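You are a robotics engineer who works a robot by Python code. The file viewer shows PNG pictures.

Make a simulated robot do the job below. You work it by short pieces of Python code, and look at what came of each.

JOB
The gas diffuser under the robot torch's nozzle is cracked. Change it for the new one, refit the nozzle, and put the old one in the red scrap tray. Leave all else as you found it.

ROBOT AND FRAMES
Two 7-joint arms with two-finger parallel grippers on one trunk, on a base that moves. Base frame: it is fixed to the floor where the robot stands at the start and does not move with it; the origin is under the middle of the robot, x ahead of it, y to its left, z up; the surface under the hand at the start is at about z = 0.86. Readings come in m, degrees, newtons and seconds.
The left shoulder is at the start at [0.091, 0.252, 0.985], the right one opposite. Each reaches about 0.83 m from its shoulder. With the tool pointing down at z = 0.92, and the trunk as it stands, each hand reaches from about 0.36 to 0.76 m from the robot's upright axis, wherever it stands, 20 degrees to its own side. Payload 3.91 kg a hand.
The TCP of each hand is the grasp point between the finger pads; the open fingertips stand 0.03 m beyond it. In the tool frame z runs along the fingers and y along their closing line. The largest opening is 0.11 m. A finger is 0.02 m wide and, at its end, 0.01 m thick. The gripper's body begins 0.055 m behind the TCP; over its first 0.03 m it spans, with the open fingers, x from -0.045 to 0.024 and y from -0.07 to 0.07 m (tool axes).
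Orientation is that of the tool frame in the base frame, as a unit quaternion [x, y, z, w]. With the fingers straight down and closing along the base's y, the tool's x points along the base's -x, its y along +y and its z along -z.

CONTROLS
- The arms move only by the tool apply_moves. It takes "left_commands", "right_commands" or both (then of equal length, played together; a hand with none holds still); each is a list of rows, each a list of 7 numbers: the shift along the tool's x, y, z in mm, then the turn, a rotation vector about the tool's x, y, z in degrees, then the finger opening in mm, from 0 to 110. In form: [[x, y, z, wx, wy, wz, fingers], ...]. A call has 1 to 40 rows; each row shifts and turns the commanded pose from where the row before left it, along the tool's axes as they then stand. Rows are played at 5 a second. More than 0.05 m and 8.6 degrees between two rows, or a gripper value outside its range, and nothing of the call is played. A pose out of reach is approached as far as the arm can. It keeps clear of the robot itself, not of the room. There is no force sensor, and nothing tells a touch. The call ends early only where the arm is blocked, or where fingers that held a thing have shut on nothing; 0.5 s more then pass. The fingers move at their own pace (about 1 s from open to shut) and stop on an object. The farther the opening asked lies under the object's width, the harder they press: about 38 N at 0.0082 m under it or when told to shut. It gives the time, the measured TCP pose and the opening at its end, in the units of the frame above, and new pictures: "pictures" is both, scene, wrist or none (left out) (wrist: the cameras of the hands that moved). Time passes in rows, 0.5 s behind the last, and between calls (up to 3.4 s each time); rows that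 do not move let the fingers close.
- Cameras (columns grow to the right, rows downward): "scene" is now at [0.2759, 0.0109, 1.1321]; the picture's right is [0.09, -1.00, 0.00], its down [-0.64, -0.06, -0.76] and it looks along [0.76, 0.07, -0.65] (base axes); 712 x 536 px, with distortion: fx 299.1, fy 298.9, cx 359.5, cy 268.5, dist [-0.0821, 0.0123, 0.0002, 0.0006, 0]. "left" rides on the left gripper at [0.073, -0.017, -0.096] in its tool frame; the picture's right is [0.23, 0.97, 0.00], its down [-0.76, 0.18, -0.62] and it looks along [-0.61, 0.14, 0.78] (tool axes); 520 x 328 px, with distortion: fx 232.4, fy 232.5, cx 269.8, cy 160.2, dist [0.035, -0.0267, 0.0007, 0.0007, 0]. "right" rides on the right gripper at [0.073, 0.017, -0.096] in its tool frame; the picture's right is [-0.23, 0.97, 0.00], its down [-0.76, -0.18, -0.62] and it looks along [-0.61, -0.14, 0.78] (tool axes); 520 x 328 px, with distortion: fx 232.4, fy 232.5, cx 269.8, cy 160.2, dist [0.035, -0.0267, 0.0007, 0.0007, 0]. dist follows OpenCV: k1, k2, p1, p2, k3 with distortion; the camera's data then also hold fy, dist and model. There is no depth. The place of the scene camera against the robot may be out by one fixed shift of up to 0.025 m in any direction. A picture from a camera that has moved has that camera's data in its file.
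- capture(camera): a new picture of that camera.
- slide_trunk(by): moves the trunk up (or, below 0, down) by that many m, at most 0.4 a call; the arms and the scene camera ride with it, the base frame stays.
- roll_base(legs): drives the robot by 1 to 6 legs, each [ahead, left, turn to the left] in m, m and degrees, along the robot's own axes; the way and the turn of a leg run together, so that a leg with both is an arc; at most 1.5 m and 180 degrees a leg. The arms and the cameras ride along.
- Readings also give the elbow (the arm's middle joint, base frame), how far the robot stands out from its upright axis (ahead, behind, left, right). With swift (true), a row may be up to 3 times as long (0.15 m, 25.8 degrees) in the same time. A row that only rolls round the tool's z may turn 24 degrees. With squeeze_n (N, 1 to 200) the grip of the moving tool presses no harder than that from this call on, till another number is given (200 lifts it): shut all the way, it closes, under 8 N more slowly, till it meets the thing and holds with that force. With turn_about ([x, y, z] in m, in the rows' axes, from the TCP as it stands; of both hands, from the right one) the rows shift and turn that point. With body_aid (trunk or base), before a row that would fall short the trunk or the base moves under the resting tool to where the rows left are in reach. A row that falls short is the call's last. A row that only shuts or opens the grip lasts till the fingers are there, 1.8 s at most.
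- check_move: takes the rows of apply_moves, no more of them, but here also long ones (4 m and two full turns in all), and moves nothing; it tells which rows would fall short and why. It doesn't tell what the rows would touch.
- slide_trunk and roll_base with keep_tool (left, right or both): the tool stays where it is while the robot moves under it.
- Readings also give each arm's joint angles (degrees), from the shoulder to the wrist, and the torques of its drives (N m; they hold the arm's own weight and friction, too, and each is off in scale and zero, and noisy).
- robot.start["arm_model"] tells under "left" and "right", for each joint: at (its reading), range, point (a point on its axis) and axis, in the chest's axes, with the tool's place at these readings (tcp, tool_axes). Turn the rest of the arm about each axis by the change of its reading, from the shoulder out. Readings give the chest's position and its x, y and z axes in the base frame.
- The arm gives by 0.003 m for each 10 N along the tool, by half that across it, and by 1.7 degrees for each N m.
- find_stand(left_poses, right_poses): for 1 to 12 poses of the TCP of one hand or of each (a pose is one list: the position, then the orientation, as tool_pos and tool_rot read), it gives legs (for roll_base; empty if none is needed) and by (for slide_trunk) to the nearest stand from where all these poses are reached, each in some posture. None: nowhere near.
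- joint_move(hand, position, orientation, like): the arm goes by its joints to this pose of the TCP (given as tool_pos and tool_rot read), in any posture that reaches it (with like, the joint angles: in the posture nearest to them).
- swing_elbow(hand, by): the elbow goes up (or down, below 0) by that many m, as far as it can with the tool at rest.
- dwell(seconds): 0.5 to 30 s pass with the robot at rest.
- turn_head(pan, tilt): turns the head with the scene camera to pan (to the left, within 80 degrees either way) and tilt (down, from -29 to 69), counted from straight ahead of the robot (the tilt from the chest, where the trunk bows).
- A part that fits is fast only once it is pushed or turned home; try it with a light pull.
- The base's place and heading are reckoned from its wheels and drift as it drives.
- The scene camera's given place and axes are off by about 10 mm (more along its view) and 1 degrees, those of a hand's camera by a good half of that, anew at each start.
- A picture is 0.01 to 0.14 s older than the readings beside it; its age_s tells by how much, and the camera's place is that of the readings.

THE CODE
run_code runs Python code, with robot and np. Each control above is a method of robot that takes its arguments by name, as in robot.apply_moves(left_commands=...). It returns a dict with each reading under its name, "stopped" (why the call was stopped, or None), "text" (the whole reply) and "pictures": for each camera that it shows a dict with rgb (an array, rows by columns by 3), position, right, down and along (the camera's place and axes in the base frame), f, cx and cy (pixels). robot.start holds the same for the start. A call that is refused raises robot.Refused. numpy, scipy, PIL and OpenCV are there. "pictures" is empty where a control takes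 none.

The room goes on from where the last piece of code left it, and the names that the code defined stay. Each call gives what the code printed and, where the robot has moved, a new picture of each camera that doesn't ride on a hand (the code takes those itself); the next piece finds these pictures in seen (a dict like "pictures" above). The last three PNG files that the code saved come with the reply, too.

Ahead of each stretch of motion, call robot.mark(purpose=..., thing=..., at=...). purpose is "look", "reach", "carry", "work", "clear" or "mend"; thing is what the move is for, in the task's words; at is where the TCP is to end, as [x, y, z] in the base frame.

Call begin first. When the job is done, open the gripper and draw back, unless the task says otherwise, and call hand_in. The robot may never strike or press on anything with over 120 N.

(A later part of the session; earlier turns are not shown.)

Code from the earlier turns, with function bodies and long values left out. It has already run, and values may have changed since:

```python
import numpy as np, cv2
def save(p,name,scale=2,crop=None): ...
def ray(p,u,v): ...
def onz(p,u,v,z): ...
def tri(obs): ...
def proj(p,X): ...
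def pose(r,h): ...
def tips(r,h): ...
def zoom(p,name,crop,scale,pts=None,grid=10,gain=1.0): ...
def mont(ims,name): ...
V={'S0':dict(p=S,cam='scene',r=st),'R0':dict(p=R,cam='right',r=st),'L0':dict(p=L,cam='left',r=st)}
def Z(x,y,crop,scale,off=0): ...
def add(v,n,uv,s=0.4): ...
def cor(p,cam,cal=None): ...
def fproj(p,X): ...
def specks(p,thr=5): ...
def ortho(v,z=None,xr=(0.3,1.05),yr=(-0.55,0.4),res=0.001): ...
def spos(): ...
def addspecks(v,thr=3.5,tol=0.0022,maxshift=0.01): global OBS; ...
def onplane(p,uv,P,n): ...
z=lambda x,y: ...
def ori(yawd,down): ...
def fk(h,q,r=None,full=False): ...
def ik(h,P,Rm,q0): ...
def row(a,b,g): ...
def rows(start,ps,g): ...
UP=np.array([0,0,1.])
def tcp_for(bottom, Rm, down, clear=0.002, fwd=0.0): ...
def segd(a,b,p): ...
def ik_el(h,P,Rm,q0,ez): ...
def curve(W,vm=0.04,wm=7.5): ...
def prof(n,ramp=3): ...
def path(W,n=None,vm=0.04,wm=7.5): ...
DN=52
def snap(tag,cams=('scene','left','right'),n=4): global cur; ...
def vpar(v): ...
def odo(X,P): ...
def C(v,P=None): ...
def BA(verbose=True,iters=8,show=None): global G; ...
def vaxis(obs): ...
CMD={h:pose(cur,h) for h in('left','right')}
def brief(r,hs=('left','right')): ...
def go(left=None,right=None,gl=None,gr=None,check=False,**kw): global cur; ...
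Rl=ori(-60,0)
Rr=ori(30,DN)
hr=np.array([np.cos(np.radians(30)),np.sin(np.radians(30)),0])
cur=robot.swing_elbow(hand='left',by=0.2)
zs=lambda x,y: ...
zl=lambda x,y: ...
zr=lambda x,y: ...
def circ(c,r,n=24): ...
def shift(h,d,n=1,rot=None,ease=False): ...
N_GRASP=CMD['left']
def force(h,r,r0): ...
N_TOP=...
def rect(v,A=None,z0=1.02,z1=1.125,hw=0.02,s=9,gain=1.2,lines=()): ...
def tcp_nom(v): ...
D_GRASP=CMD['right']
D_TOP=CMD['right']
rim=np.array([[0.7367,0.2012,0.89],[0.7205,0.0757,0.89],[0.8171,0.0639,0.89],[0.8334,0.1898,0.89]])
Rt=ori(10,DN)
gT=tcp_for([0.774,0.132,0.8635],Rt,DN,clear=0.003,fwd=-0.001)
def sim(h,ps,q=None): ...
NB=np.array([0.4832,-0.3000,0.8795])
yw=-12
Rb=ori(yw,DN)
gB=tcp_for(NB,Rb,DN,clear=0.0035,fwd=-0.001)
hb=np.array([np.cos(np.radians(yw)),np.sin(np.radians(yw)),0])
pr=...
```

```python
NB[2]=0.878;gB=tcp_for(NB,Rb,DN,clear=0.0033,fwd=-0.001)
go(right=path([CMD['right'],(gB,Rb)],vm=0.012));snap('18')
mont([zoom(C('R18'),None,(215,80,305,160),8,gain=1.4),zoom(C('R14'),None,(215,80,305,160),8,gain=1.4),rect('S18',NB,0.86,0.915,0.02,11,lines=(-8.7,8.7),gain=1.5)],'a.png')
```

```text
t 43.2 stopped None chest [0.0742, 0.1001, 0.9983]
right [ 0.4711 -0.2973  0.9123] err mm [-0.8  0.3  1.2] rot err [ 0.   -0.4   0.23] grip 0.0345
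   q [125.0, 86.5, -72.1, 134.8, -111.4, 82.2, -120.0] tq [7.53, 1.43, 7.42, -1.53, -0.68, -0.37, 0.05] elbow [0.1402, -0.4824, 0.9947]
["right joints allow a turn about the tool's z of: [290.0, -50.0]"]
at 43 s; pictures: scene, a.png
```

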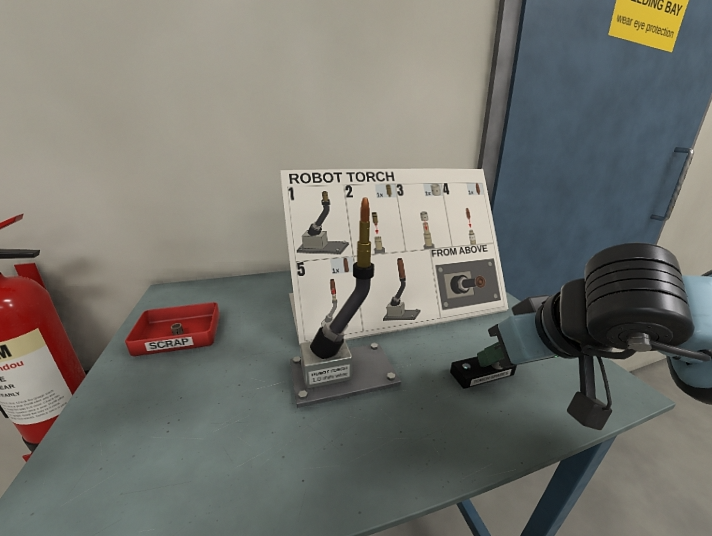

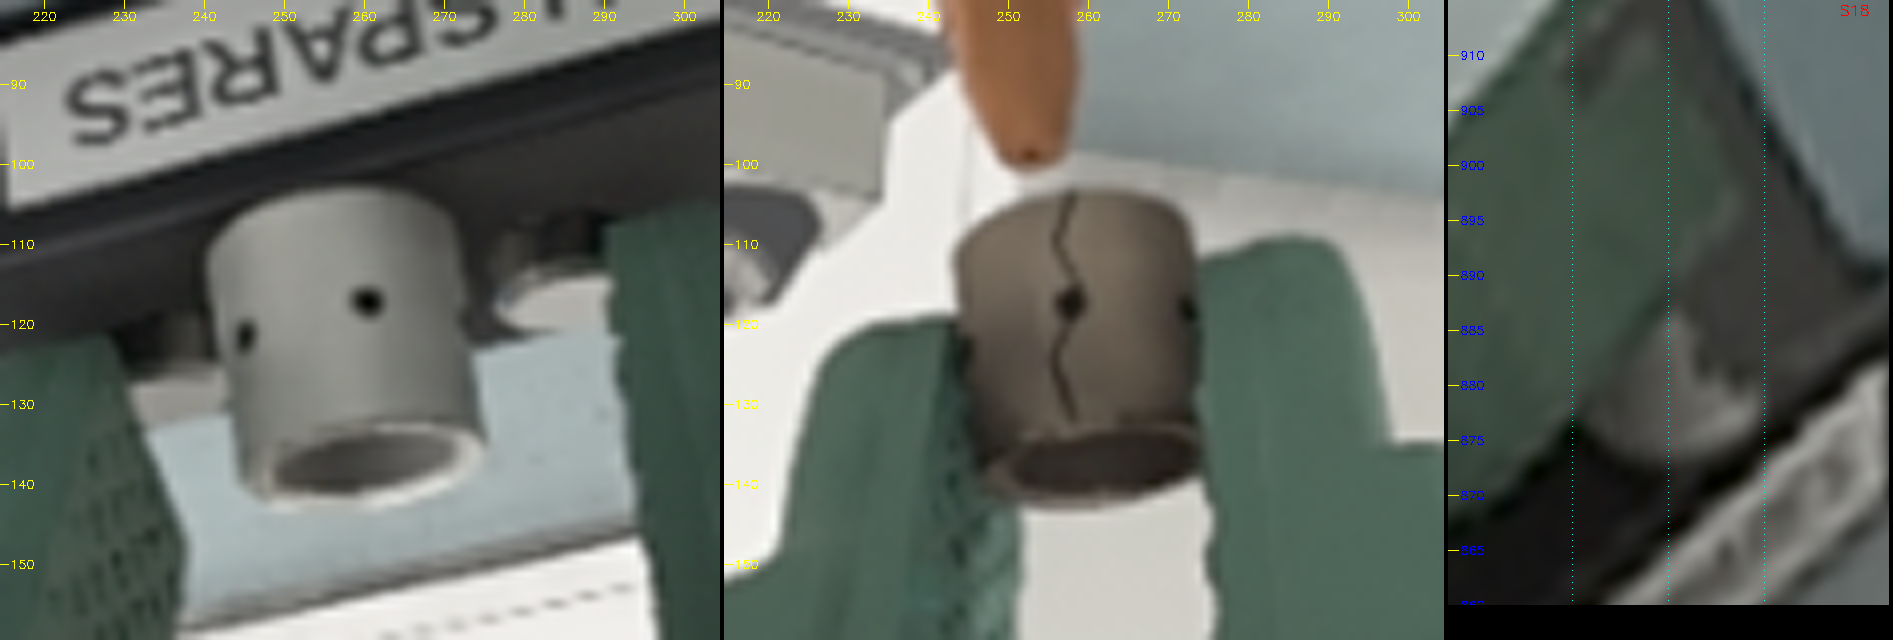

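```python
go(right=shift('right',-0.0016*Rb[:,1]+0.0005*hb,1)*2,gr=[27,0],squeeze_n=18);snap('19')
mont([zoom(C('R19'),None,(225,90,295,155),12,gain=1.4),zoom(C('R14'),None,(225,90,295,155),12,gain=1.4)],'a.png')
pr=path([CMD['right'],(CMD['right'][0]+UP*0.035,Rb),(np.array([0.495,-0.235,1.10]),ori(12,DN)),(D_TOP[0]+[-0.03,-0.035,0.018],ori(25,DN)),(D_TOP[0]+UP*0.012,Rr),(D_TOP[0],Rr)],vm=0.03)
pl=path([CMD['left'],(N_TOP[0]-0.15*Rl[:,2]-UP*0.02,Rl)],n=len(pr))
go(left=pl,right=pr,check=True);sim('right',pr)
```

```text
t 44.9 stopped None chest [0.0741, 0.1001, 0.9983]
right [ 0.4719 -0.3002  0.9128] err mm [-0.1 -0.9  1.7] rot err [ 0.11 -0.05  0.02] grip 0.0165
   q [124.9, 86.6, -72.0, 134.5, -111.3, 82.3, -120.0] tq [7.63, 0.39, 7.38, -1.42, -0.67, -0.28, 0.13] elbow [0.1356, -0.4818, 0.9935]
["right joints allow a turn about the tool's z of: [290.0, -50.0]"]
16 every row is in reach
[ 0.472 -0.299  0.918] [ 125.   86.  -72.  134. -111.   83. -120.] 0.0 el [ 0.141 -0.482  0.995] fore 0.264 hand 0.222 cam 0.257
[ 0.472 -0.299  0.934] [ 127.   85.  -70.  133. -108.   85. -121.] 0.0 el [ 0.145 -0.481  0.997] fore 0.264 hand 0.22 cam 0.255
[ 0.472 -0.299  0.959] [ 130.   84.  -68.  131. -105.   89. -123.] 0.0 el [ 0.153 -0.48   1.002] fore 0.264 hand 0.219 cam 0.252
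[ 0.474 -0.293  0.987] [ 133.   81.  -66.  129. -101.   92. -126.] 0.0 el [ 0.165 -0.477  1.007] fore 0.264 hand 0.216 cam 0.251
[ 0.477 -0.284  1.013] [ 136.   79.  -64.  126.  -98.   94. -130.] 0.0 el [ 0.178 -0.473  1.014] fore 0.266 hand 0.209 cam 0.25
[ 0.481 -0.272  1.038] [ 138.   75.  -62.  123.  -95.   96. -134.] 0.0 el [ 0.194 -0.467  1.022] fore 0.268 hand 0.201 cam 0.247
[ 0.486 -0.258  1.062] [ 140.   72.  -61.  119.  -91.   97. -138.] 0.0 el [ 0.21  -0.46   1.031] fore 0.271 hand 0.19 cam 0.242
[ 0.491 -0.244  1.086] [ 142.   68.  -60.  115.  -89.   98. -142.] 0.0 el [ 0.228 -0.451  1.041] fore 0.273 hand 0.181 cam 0.236
[ 0.498 -0.229  1.109] [ 144.   64.  -59.  111.  -87.  100. -146.] 0.0 el [ 0.246 -0.44   1.053] fore 0.276 hand 0.174 cam 0.228
[ 0.506 -0.214  1.132] [ 146.   60.  -59.  106.  -86.  101. -148.] 0.0 el [ 0.263 -0.426  1.066] fore 0.278 hand 0.169 cam 0.221
[ 0.515 -0.198  1.152] [ 148.   55.  -59.  101.  -86.  102. -151.] 0.0 el [ 0.28  -0.411  1.079] fore 0.28 hand 0.165 cam 0.213
[ 0.528 -0.178  1.168] [ 150.   51.  -59.   96.  -86.  102. -154.] 0.0 el [ 0.296 -0.393  1.091] fore 0.275 hand 0.159 cam 0.202
[ 0.545 -0.156  1.17 ] [ 149.   47.  -59.   92.  -86.  101. -156.] 0.0 el [ 0.311 -0.377  1.096] fore 0.258 hand 0.143 cam 0.182
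[ 0.561 -0.137  1.168] [ 148.   44.  -60.   89.  -87.   99. -159.] 0.0 el [ 0.324 -0.363  1.097] fore 0.241 hand 0.129 cam 0.162
[ 0.566 -0.132  1.158] [ 147.   44.  -60.   90.  -87.   98. -159.] 0.0 el [ 0.327 -0.363  1.092] fore 0.23 hand 0.117 cam 0.151
[ 0.566 -0.132  1.152] [ 147.   44.  -60.   91.  -87.   97. -159.] 0.0 el [ 0.326 -0.365  1.089] fore 0.227 hand 0.112 cam 0.149
at 45 s; pictures: scene, a.png
```

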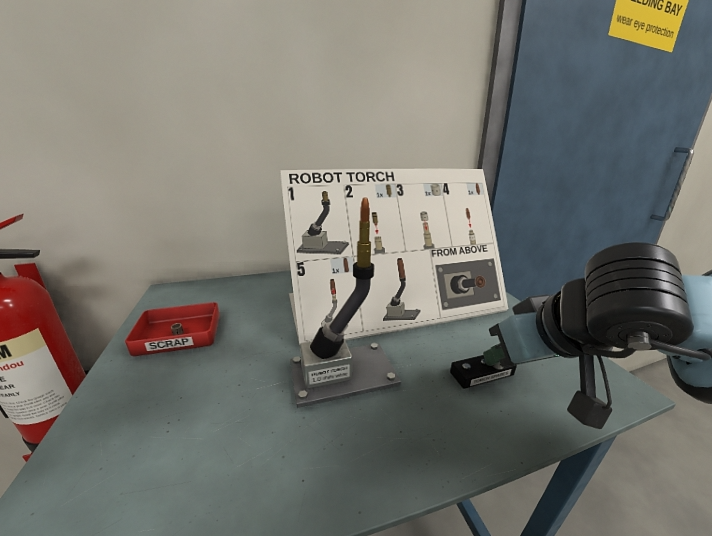

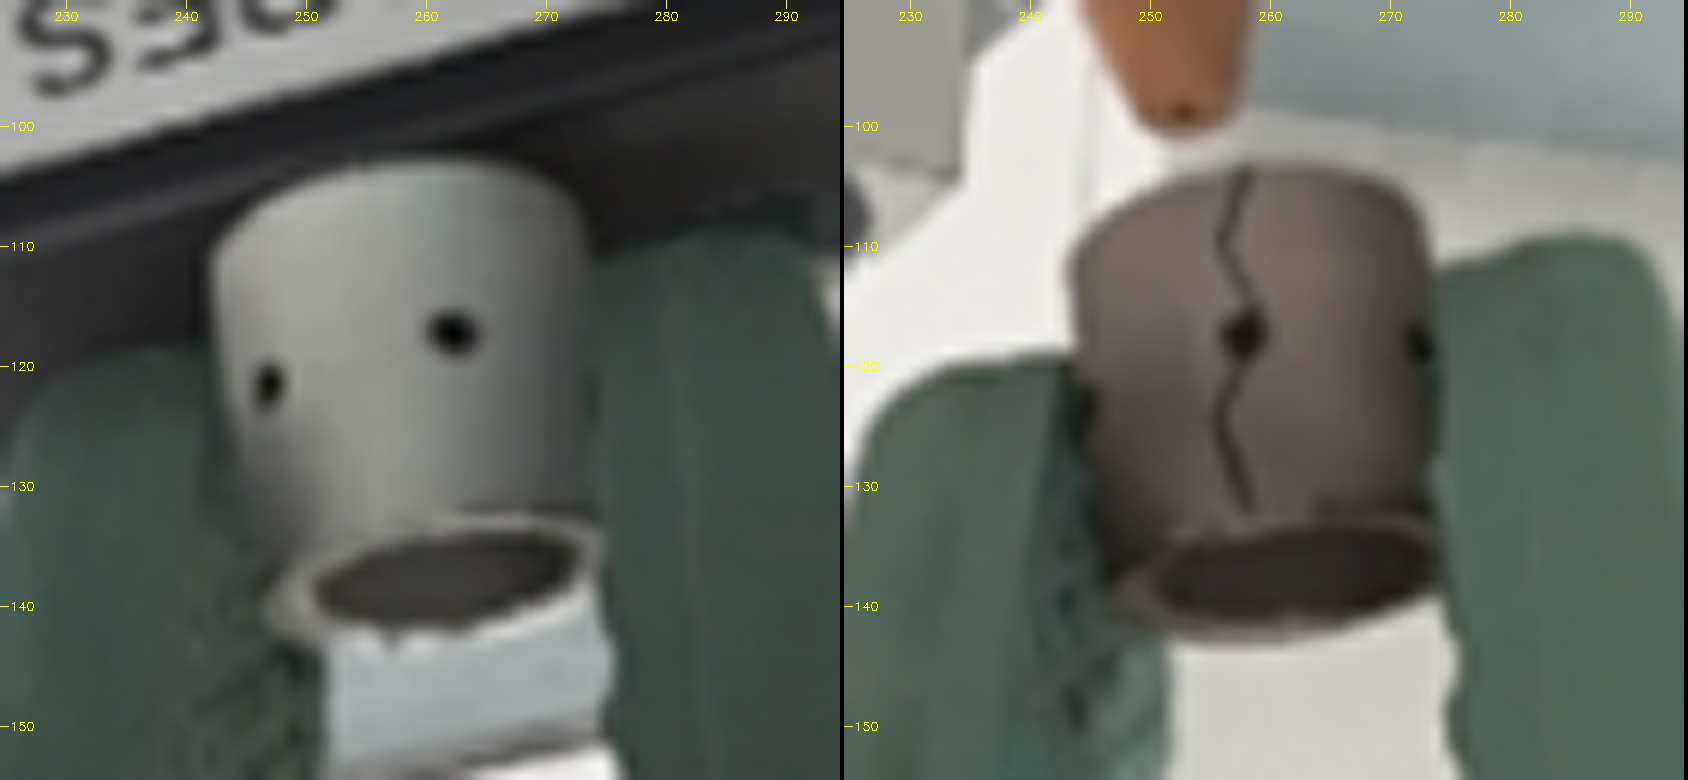

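```python
T=D_TOP[0]+0.0015*hr-0.0005*Rr[:,1]
pr=path([CMD['right'],(CMD['right'][0]+UP*0.035,Rb),(np.array([0.495,-0.235,1.10]),ori(12,DN)),(T+[-0.03,-0.035,0.014],ori(25,DN)),(T+[-0.003,-0.003,0.010],Rr),(T,Rr)],vm=0.028)
pl=path([CMD['left'],(N_TOP[0]-0.15*Rl[:,2]-UP*0.015,Rl)],n=len(pr))
q=np.array(cur['left_joint angles'])
for w in pl: q,e=ik('left',*w,q)
el=fk('left',q,full=True)[2][3];print(q.round(),el)
if el[2]>0.98 and go(left=pl,right=pr,check=True):
    robot.mark(purpose="carry",thing="new gas diffuser onto the torch",at=[float(x) for x in D_GRASP[0]])
    go(left=pl,right=pr);snap('20')
    mont([rect(v,None,1.07,1.15,0.018,10,lines=(-8.7,8.7),gain=1.1) for v in('R20','S20','L20','R14')],'a.png')
    save(V['L20']['p'],'b.png',2)
```

```text
[139.  26. -74. 115.  39. -36.  66.] [0.3945 0.4696 1.0603]
16 every row is in reach
t 48.6 stopped None chest [0.0757, 0.1006, 0.9957]
left [0.4996 0.0071 1.1441] err mm [ 0.4 -0.7  1.1] rot err [-0.1   0.15  0.09] grip 0.0248
   q [137.8, 25.2, -72.9, 115.3, 39.8, -37.1, 64.9] tq [16.51, 1.23, 7.44, -0.6, -0.53, 0.73, -0.07] elbow [0.3998, 0.4697, 1.0526]
right [ 0.5662 -0.1303  1.1541] err mm [-1.2  1.1  1.6] rot err [ 0.16 -0.03 -0.15] grip 0.0163
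   q [148.7, 44.4, -62.9, 90.4, -85.6, 96.0, -159.0] tq [14.9, -2.28, 6.62, -2.04, -0.3, -0.52, 0.11] elbow [0.3244, -0.3646, 1.0954]
["left joints allow a turn about the tool's z of: [290.0, -160.0]", "right joints allow a turn about the tool's z of: [330.0, -10.0]"]
at 49 s; pictures: scene, a.png, b.png
```

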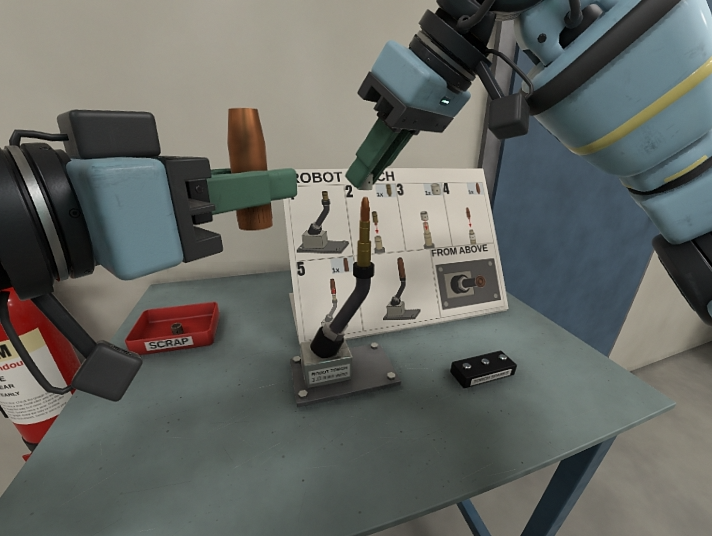

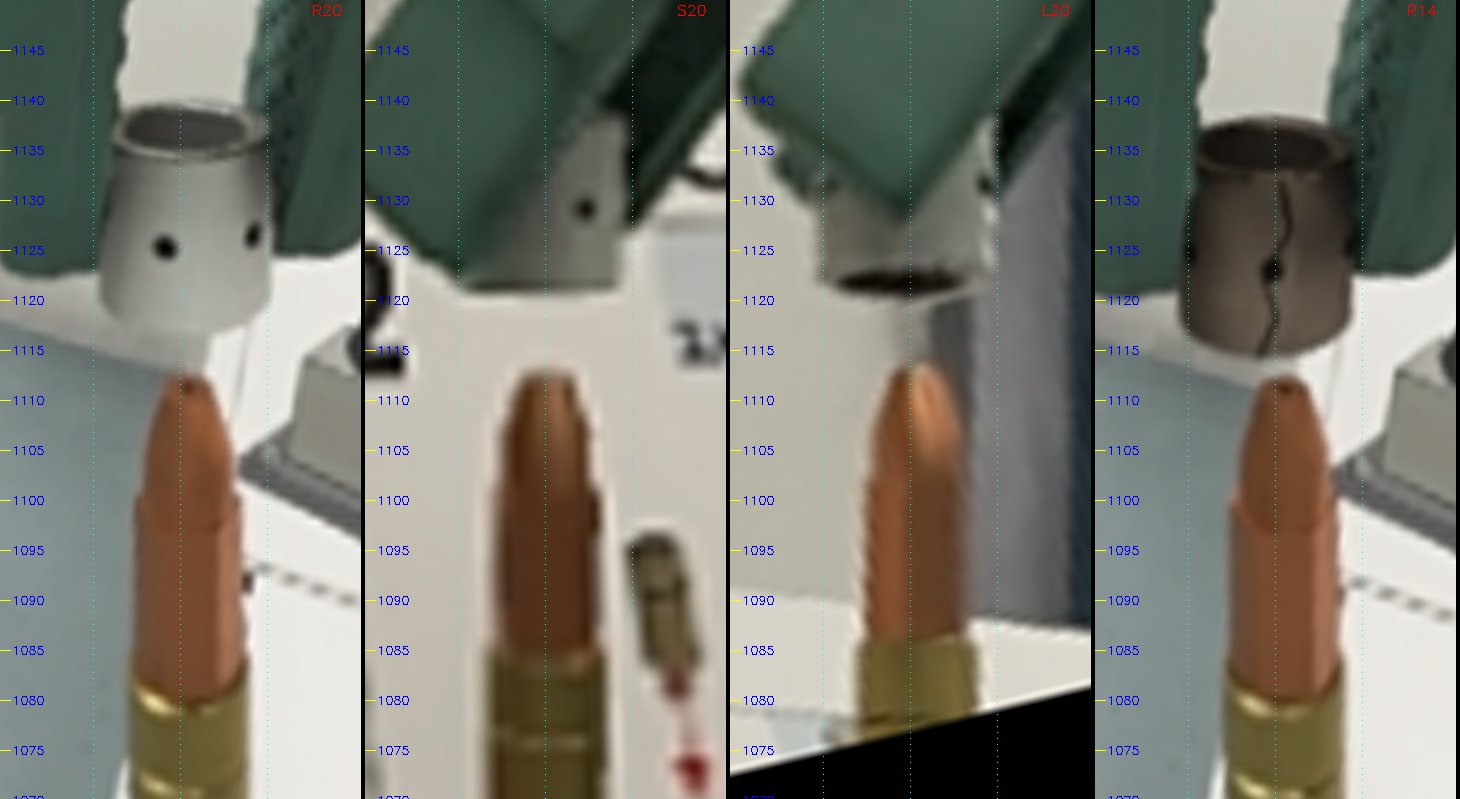

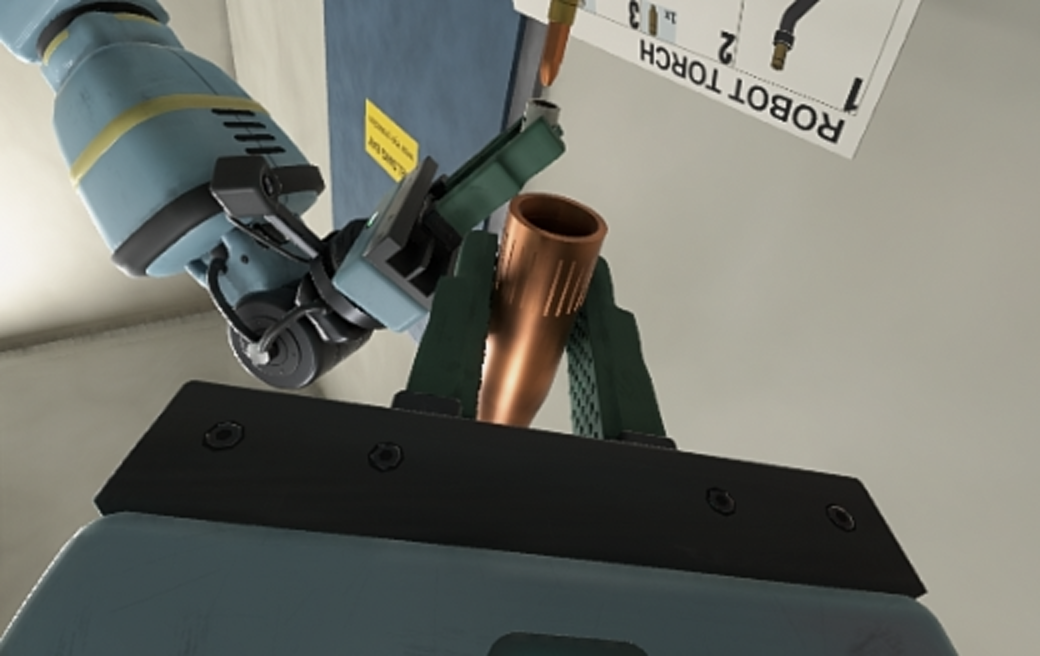

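```python
def off(meas):
    A=np.array([rect(v,lines=None,z0=1.1,z1=1.101)[1][:2] for v,_ in meas]);b=np.array([m for _,m in meas])
    return np.r_[np.linalg.lstsq(A,b,rcond=None)[0],0]/1000
e=off([('R20',-0.3),('L20',-1.9),('S20',-1.5)]);print(e*1000)
p0=CMD['right'][0]
go(right=[(p0-e*0.7-UP*0.002,Rr),(p0-e-UP*0.006,Rr),(p0-e-UP*0.011,Rr),(p0-e-UP*0.015,Rr),(p0-e-UP*0.017,Rr)]);snap('21')
print(force('right',cur,V['R20']['r']))
mont([rect(v,None,1.065,1.135,0.016,12,lines=(-8.7,8.7),gain=1.1) for v in('R21','S21','L21')],'a.png')
```

```text
[1.6307 0.9244 0.    ]
t 49.9 stopped None chest [0.0757, 0.1006, 0.9957]
right [ 0.5658 -0.1323  1.1364] err mm [ 0.1 -0.   0.9] rot err [ 0.16 -0.03 -0.15] grip 0.0163
   q [146.7, 46.2, -62.9, 93.8, -86.0, 94.5, -158.0] tq [15.24, -1.15, 7.17, -2.16, -0.21, -0.45, 0.08] elbow [0.3204, -0.3737, 1.0831]
["right joints allow a turn about the tool's z of: [330.0, -10.0]"]
[-1.4 -0.8  1.1]
at 50 s; pictures: scene, a.png
```

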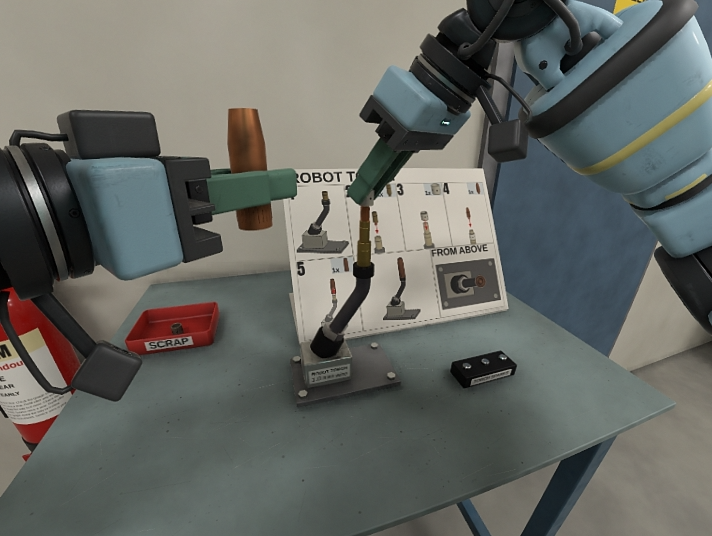

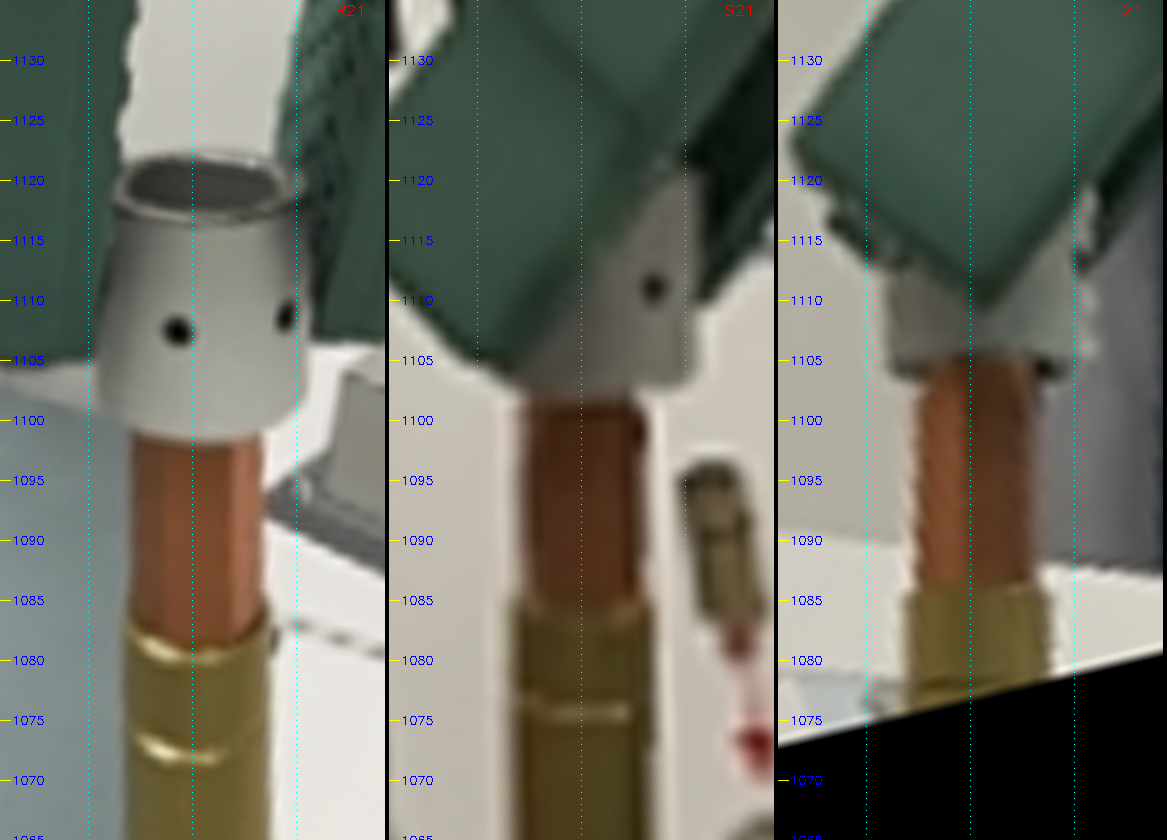

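```python
e=off([('R21',0.45),('L21',0.9),('S21',0.9)])*0.8;print(e*1000)
p0=CMD['right'][0]
go(right=[(p0-e-UP*z,Rr) for z in(0.001,0.004,0.008,0.012,0.0145)]);snap('22')
print(force('right',cur,V['R21']['r']))
mont([rect(v,None,1.055,1.125,0.016,12,lines=(-8.7,8.7),gain=1.1) for v in('R22','S22','L22')],'a.png')
```

```text
[-0.4809 -0.5706  0.    ]
t 51.3 stopped None chest [0.0732, 0.0998, 0.998]
right [ 0.5649 -0.1311  1.12  ] err mm [-1.3  0.6 -1. ] rot err [ 0.04 -0.17 -0.09] grip 0.0163
   q [145.5, 47.8, -64.1, 96.7, -86.2, 92.3, -157.0] tq [14.38, -1.46, 7.36, -1.71, -0.14, -0.52, 0.15] elbow [0.316, -0.3813, 1.0797]
["right joints allow a turn about the tool's z of: [330.0, -10.0]"]
[-0.1  0.7 -0.1]
at 51 s; pictures: scene, a.png
```

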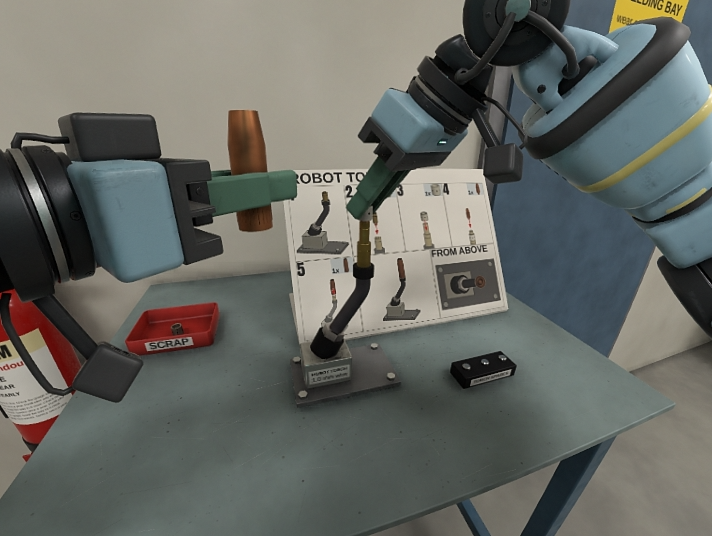

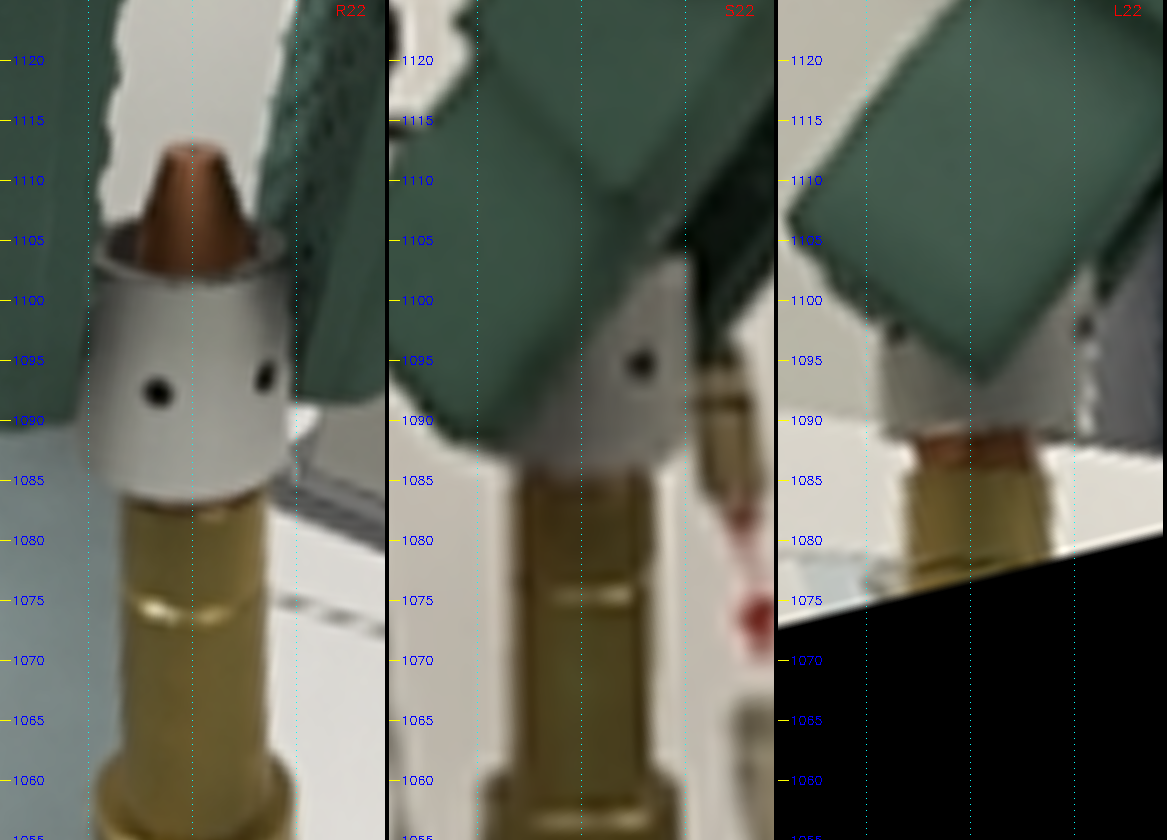

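```python
e=off([('R22',-0.85),('L22',0.25)])*0.8;print(e*1000)
p0=CMD['right'][0]
robot.mark(purpose="work",thing="slide the new gas diffuser home on the tip holder",at=[float(x) for x in D_GRASP[0]])
go(right=[(p0-e-UP*z,Rr) for z in(0.0005,0.002,0.004,0.006,0.008)]);snap('23')
print(force('right',cur,V['R22']['r']))
mont([rect(v,None,1.05,1.12,0.016,12,lines=(-8.7,8.7),gain=1.1) for v in('R23','S23','L23')],'a.png')
```

```text
[-0.5844  0.5089  0.    ]
t 52.8 stopped None chest [0.073, 0.0999, 0.998]
right [ 0.5659 -0.1305  1.114 ] err mm [-0.9  1.7  1. ] rot err [ 0.16 -0.03 -0.15] grip 0.0163
   q [144.5, 48.3, -64.2, 97.5, -86.6, 91.6, -157.0] tq [14.44, -1.1, 7.37, -1.83, -0.42, -0.65, 0.14] elbow [0.3133, -0.3828, 1.0756]
["right joints allow a turn about the tool's z of: [330.0, -10.0]"]
[ 1.4 -0.3  0.4]
at 53 s; pictures: scene, a.png
```

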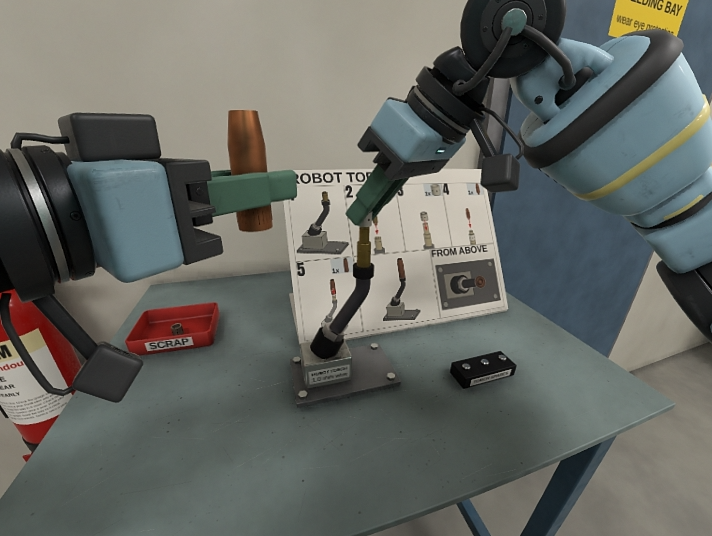

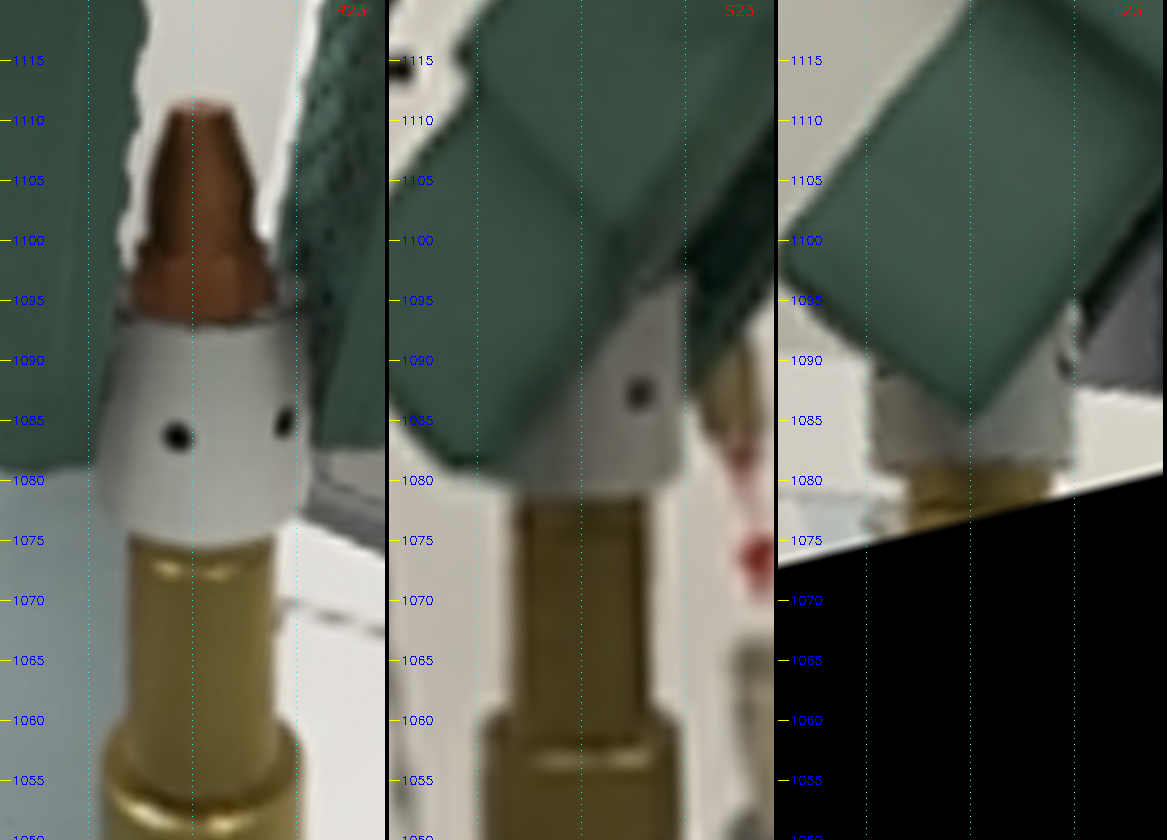

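```python
e=off([('R23',0),('L23',-0.4)]);p0=CMD['right'][0]
go(right=[(p0-e-UP*z,Rr) for z in(0.003,0.008,0.013,0.017,0.020,0.0225,0.024)]);snap('24')
print(force('right',cur,V['R23']['r']))
mont([rect(v,None,1.035,1.115,0.016,11,lines=(-8.7,8.7),gain=1.1) for v in('R24','R12','S24','S12')],'a.png')
```

```text
t 54.2 stopped None chest [0.0728, 0.1001, 0.998]
right [ 0.5663 -0.1326  1.0932] err mm [-0.1 -0.2  4.2] rot err [ 0.25 -0.11 -0.02] grip 0.0163
   q [142.0, 50.1, -64.4, 100.8, -87.7, 89.4, -156.1] tq [11.84, -0.55, 5.94, -1.36, -0.11, 0.03, 0.2] elbow [0.3149, -0.3901, 1.0611]
["right joints allow a turn about the tool's z of: [330.0, -10.0]"]
[-1.4 -0.8 -4.4]
at 54 s; pictures: scene, a.png
```

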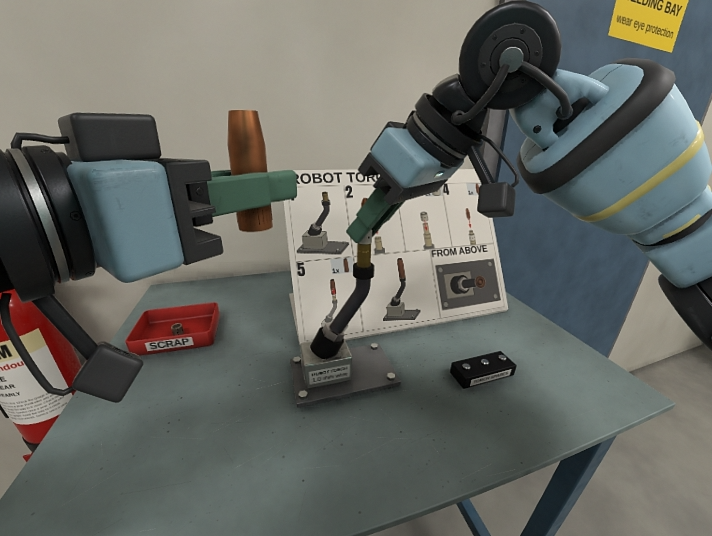

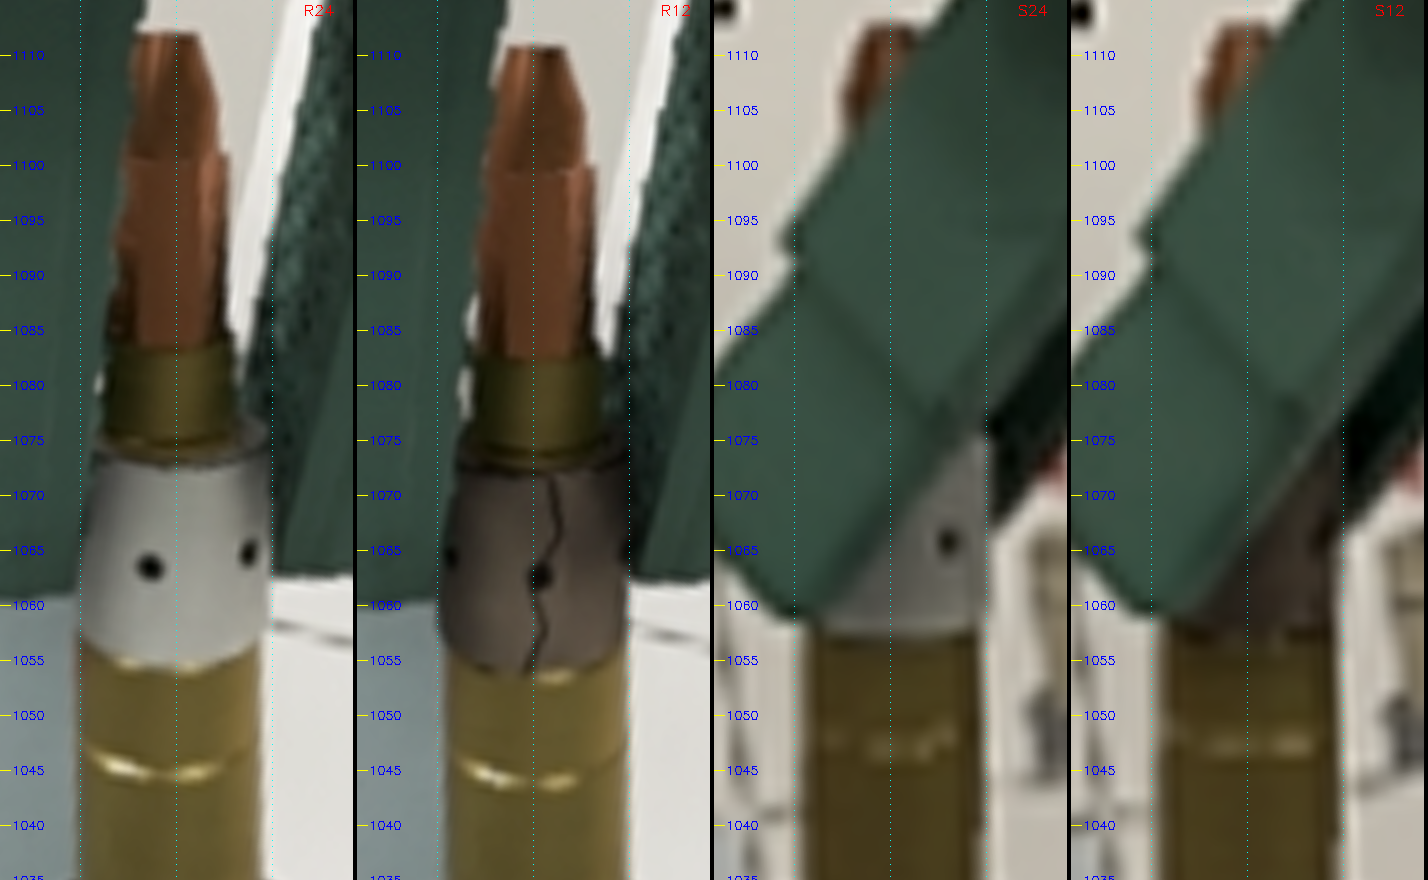

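```python
e=off([('R24',0.5),('S24',0.5)]);p0=CMD['right'][0]-e+UP*0.002
back=p0-0.135*hr+UP*0.03
robot.mark(purpose="clear",thing="new gas diffuser",at=[float(x) for x in back])
pr=[(p0,Rr),(p0,Rr)]+path([(p0,Rr),(back,Rr)],vm=0.025)
if go(right=pr,check=True):
    go(right=pr,gr=[0,36]+list(np.linspace(36,70,len(pr)-2)))
    snap('25',n=2)
    NT=N_TOP[0]-UP*0.004
    pl=path([CMD['left'],(NT-0.06*Rl[:,2]+UP*0.004,Rl),(NT,Rl)],vm=0.025)
    if cur['stopped'] is None and go(left=pl,check=True):
        robot.mark(purpose="carry",thing="nozzle back onto the torch",at=[float(x) for x in N_GRASP[0]])
        go(left=pl);snap('26')
mont([rect('R25',None,1.04,1.14,0.018,9,lines=(-8.7,8.7))]+[rect(v,None,1.04,1.14,0.018,9,lines=(-12.5,12.5),gain=1.1) for v in('R26','S26','L26','L10')],'a.png')
```

```text
11 every row is in reach
t 56.9 stopped None chest [0.0731, 0.0998, 0.9976]
right [ 0.4496 -0.1979  1.1224] err mm [0.1 1.4 1.4] rot err [0.13 0.19 0.11] grip 0.0704
   q [147.5, 65.9, -57.1, 113.8, -73.9, 97.7, -154.3] tq [10.14, -3.13, 5.94, -2.94, -0.26, -0.49, 0.07] elbow [0.2332, -0.4442, 1.0568]
["right joints allow a turn about the tool's z of: [330.0, -20.0]"]
9 every row is in reach
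t 59.2 stopped None chest [0.0746, 0.0994, 0.9983]
left [ 0.5735 -0.1234  1.153 ] err mm [-0.7 -1.3 -1. ] rot err [-0.06  0.22  0.13] grip 0.0248
   q [141.1, 1.8, -79.0, 81.4, 41.8, -26.2, 58.9] tq [18.65, 3.16, 7.81, 0.47, -0.39, 0.76, 0.03] elbow [0.414, 0.3325, 1.0742]
["left joints allow a turn about the tool's z of: [320.0, -120.0]"]
at 59 s; pictures: scene, a.png
```

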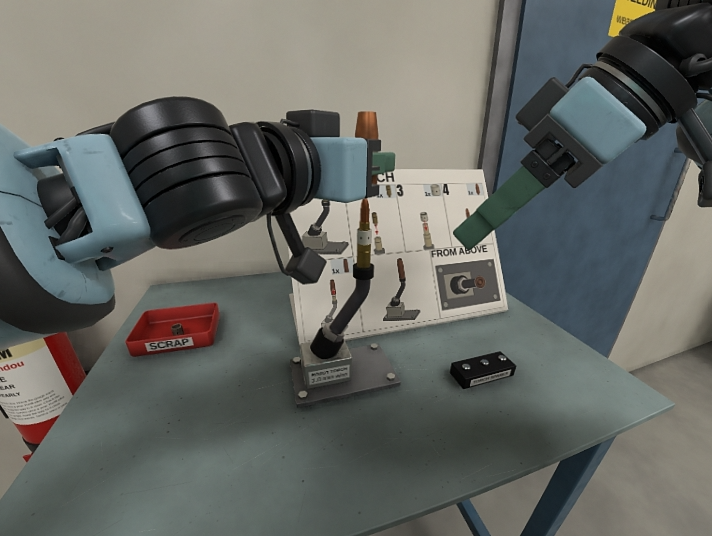

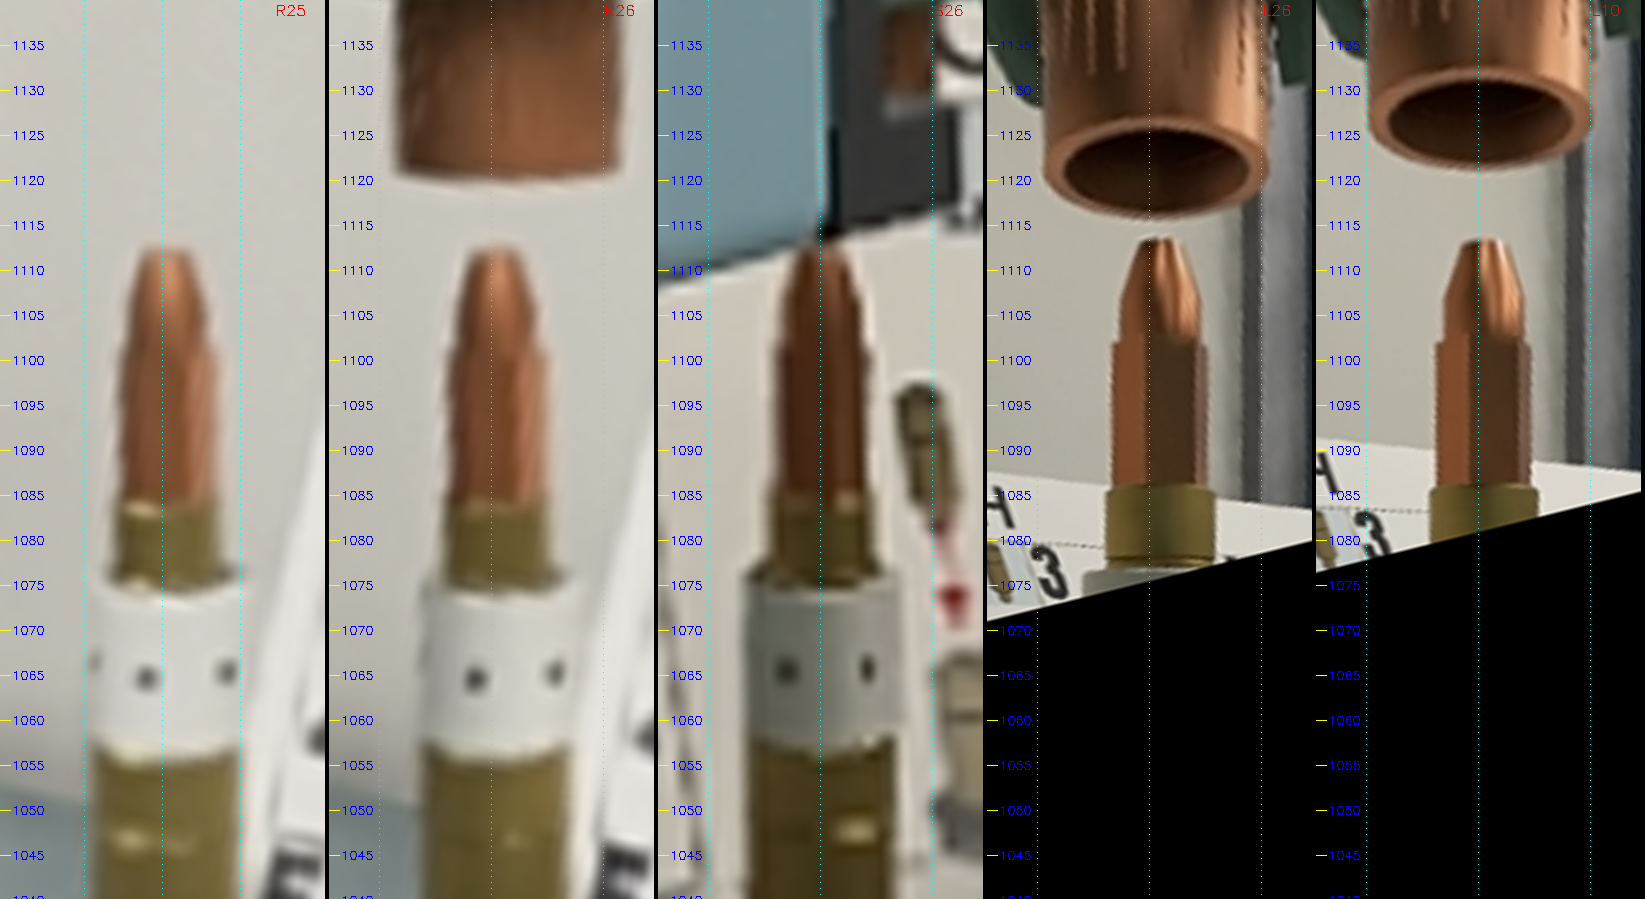

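```python
e=off([('R26',1.45),('L26',-0.4)]);print(e*1000);p0=CMD['left'][0]
go(left=[(p0-e*min(1,z/0.008)-UP*z,Rl) for z in(0.003,0.009,0.017,0.026,0.033,0.038,0.0405)]);snap('27')
print(force('left',cur,V['L26']['r']))
mont([rect(v,None,1.03,1.11,0.018,11,lines=(-12.5,12.5),gain=1.1) for v in('R27','L27')],'a.png')
```

```text
[ 1.3255 -0.9713  0.    ]
t 60.9 stopped None chest [0.0746, 0.0993, 0.9983]
left [ 0.5734 -0.1219  1.1135] err mm [ 0.5 -0.8 -0. ] rot err [-0.06  0.22 -0.09] grip 0.0248
   q [134.3, 2.3, -77.4, 85.1, 33.8, -27.9, 60.4] tq [19.0, 2.93, 7.85, 1.12, -0.4, 0.84, -0.02] elbow [0.4192, 0.3352, 1.0395]
["left joints allow a turn about the tool's z of: [330.0, -120.0]"]
[-1.7  1.5 -0.2]
at 61 s; pictures: scene, a.png
```

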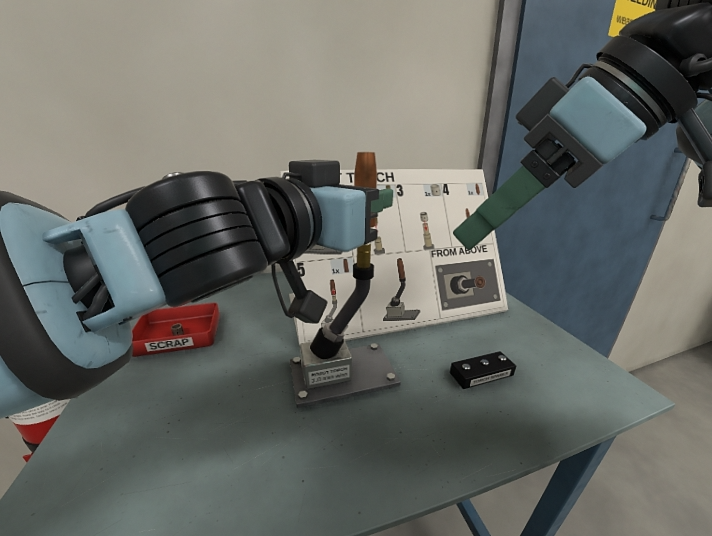

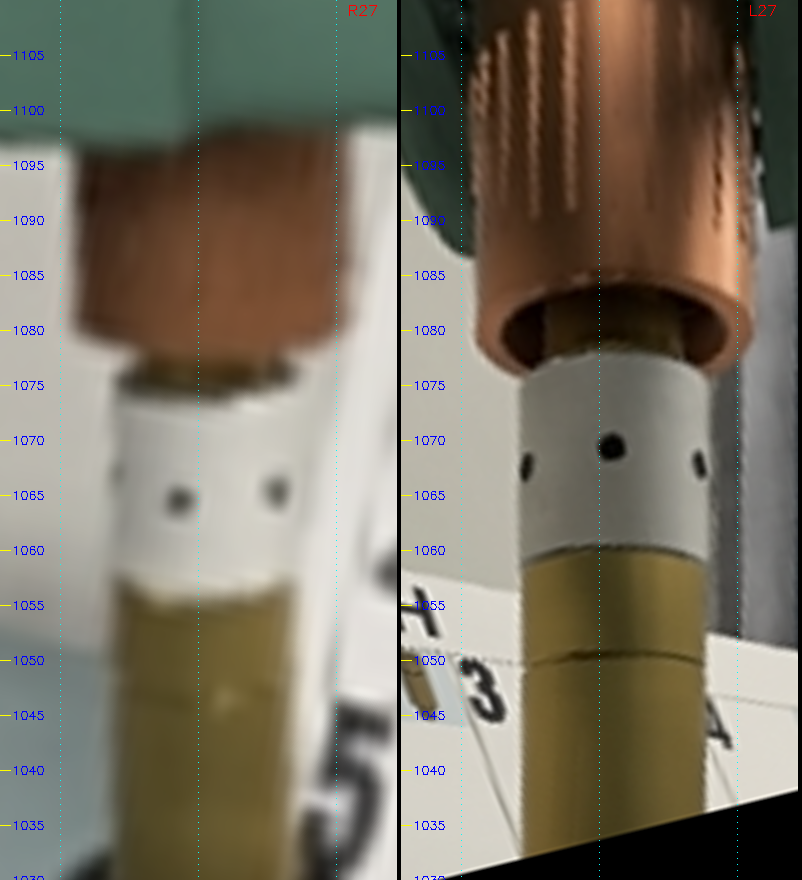

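```python
e=off([('R27',0.65),('L27',-0.05)]);p0=CMD['left'][0]
robot.mark(purpose="work",thing="push the nozzle home on the torch",at=[float(x) for x in N_GRASP[0]])
go(left=[(p0-e-UP*z,Rl) for z in(0.0015,0.005,0.010,0.016,0.023,0.029,0.033)]);snap('28')
print(force('left',cur,V['L27']['r']))
mont([rect(v,None,1.01,1.09,0.018,11,lines=(-12.5,12.5),gain=1.1) for v in('R28','L28')],'a.png')
```

```text
t 62.6 stopped None chest [0.0748, 0.0992, 0.9983]
left [ 0.5724 -0.1208  1.081 ] err mm [-0.  -0.2  0.5] rot err [-0.25  0.05  0.24] grip 0.0248
   q [128.6, 2.6, -76.4, 87.7, 27.8, -28.9, 60.8] tq [18.44, 0.83, 7.59, 2.0, -0.2, 0.82, 0.02] elbow [0.4249, 0.3368, 1.005]
["left joints allow a turn about the tool's z of: [340.0, -120.0]"]
[-1.5 -0.3 -1.2]
at 63 s; pictures: scene, a.png
```

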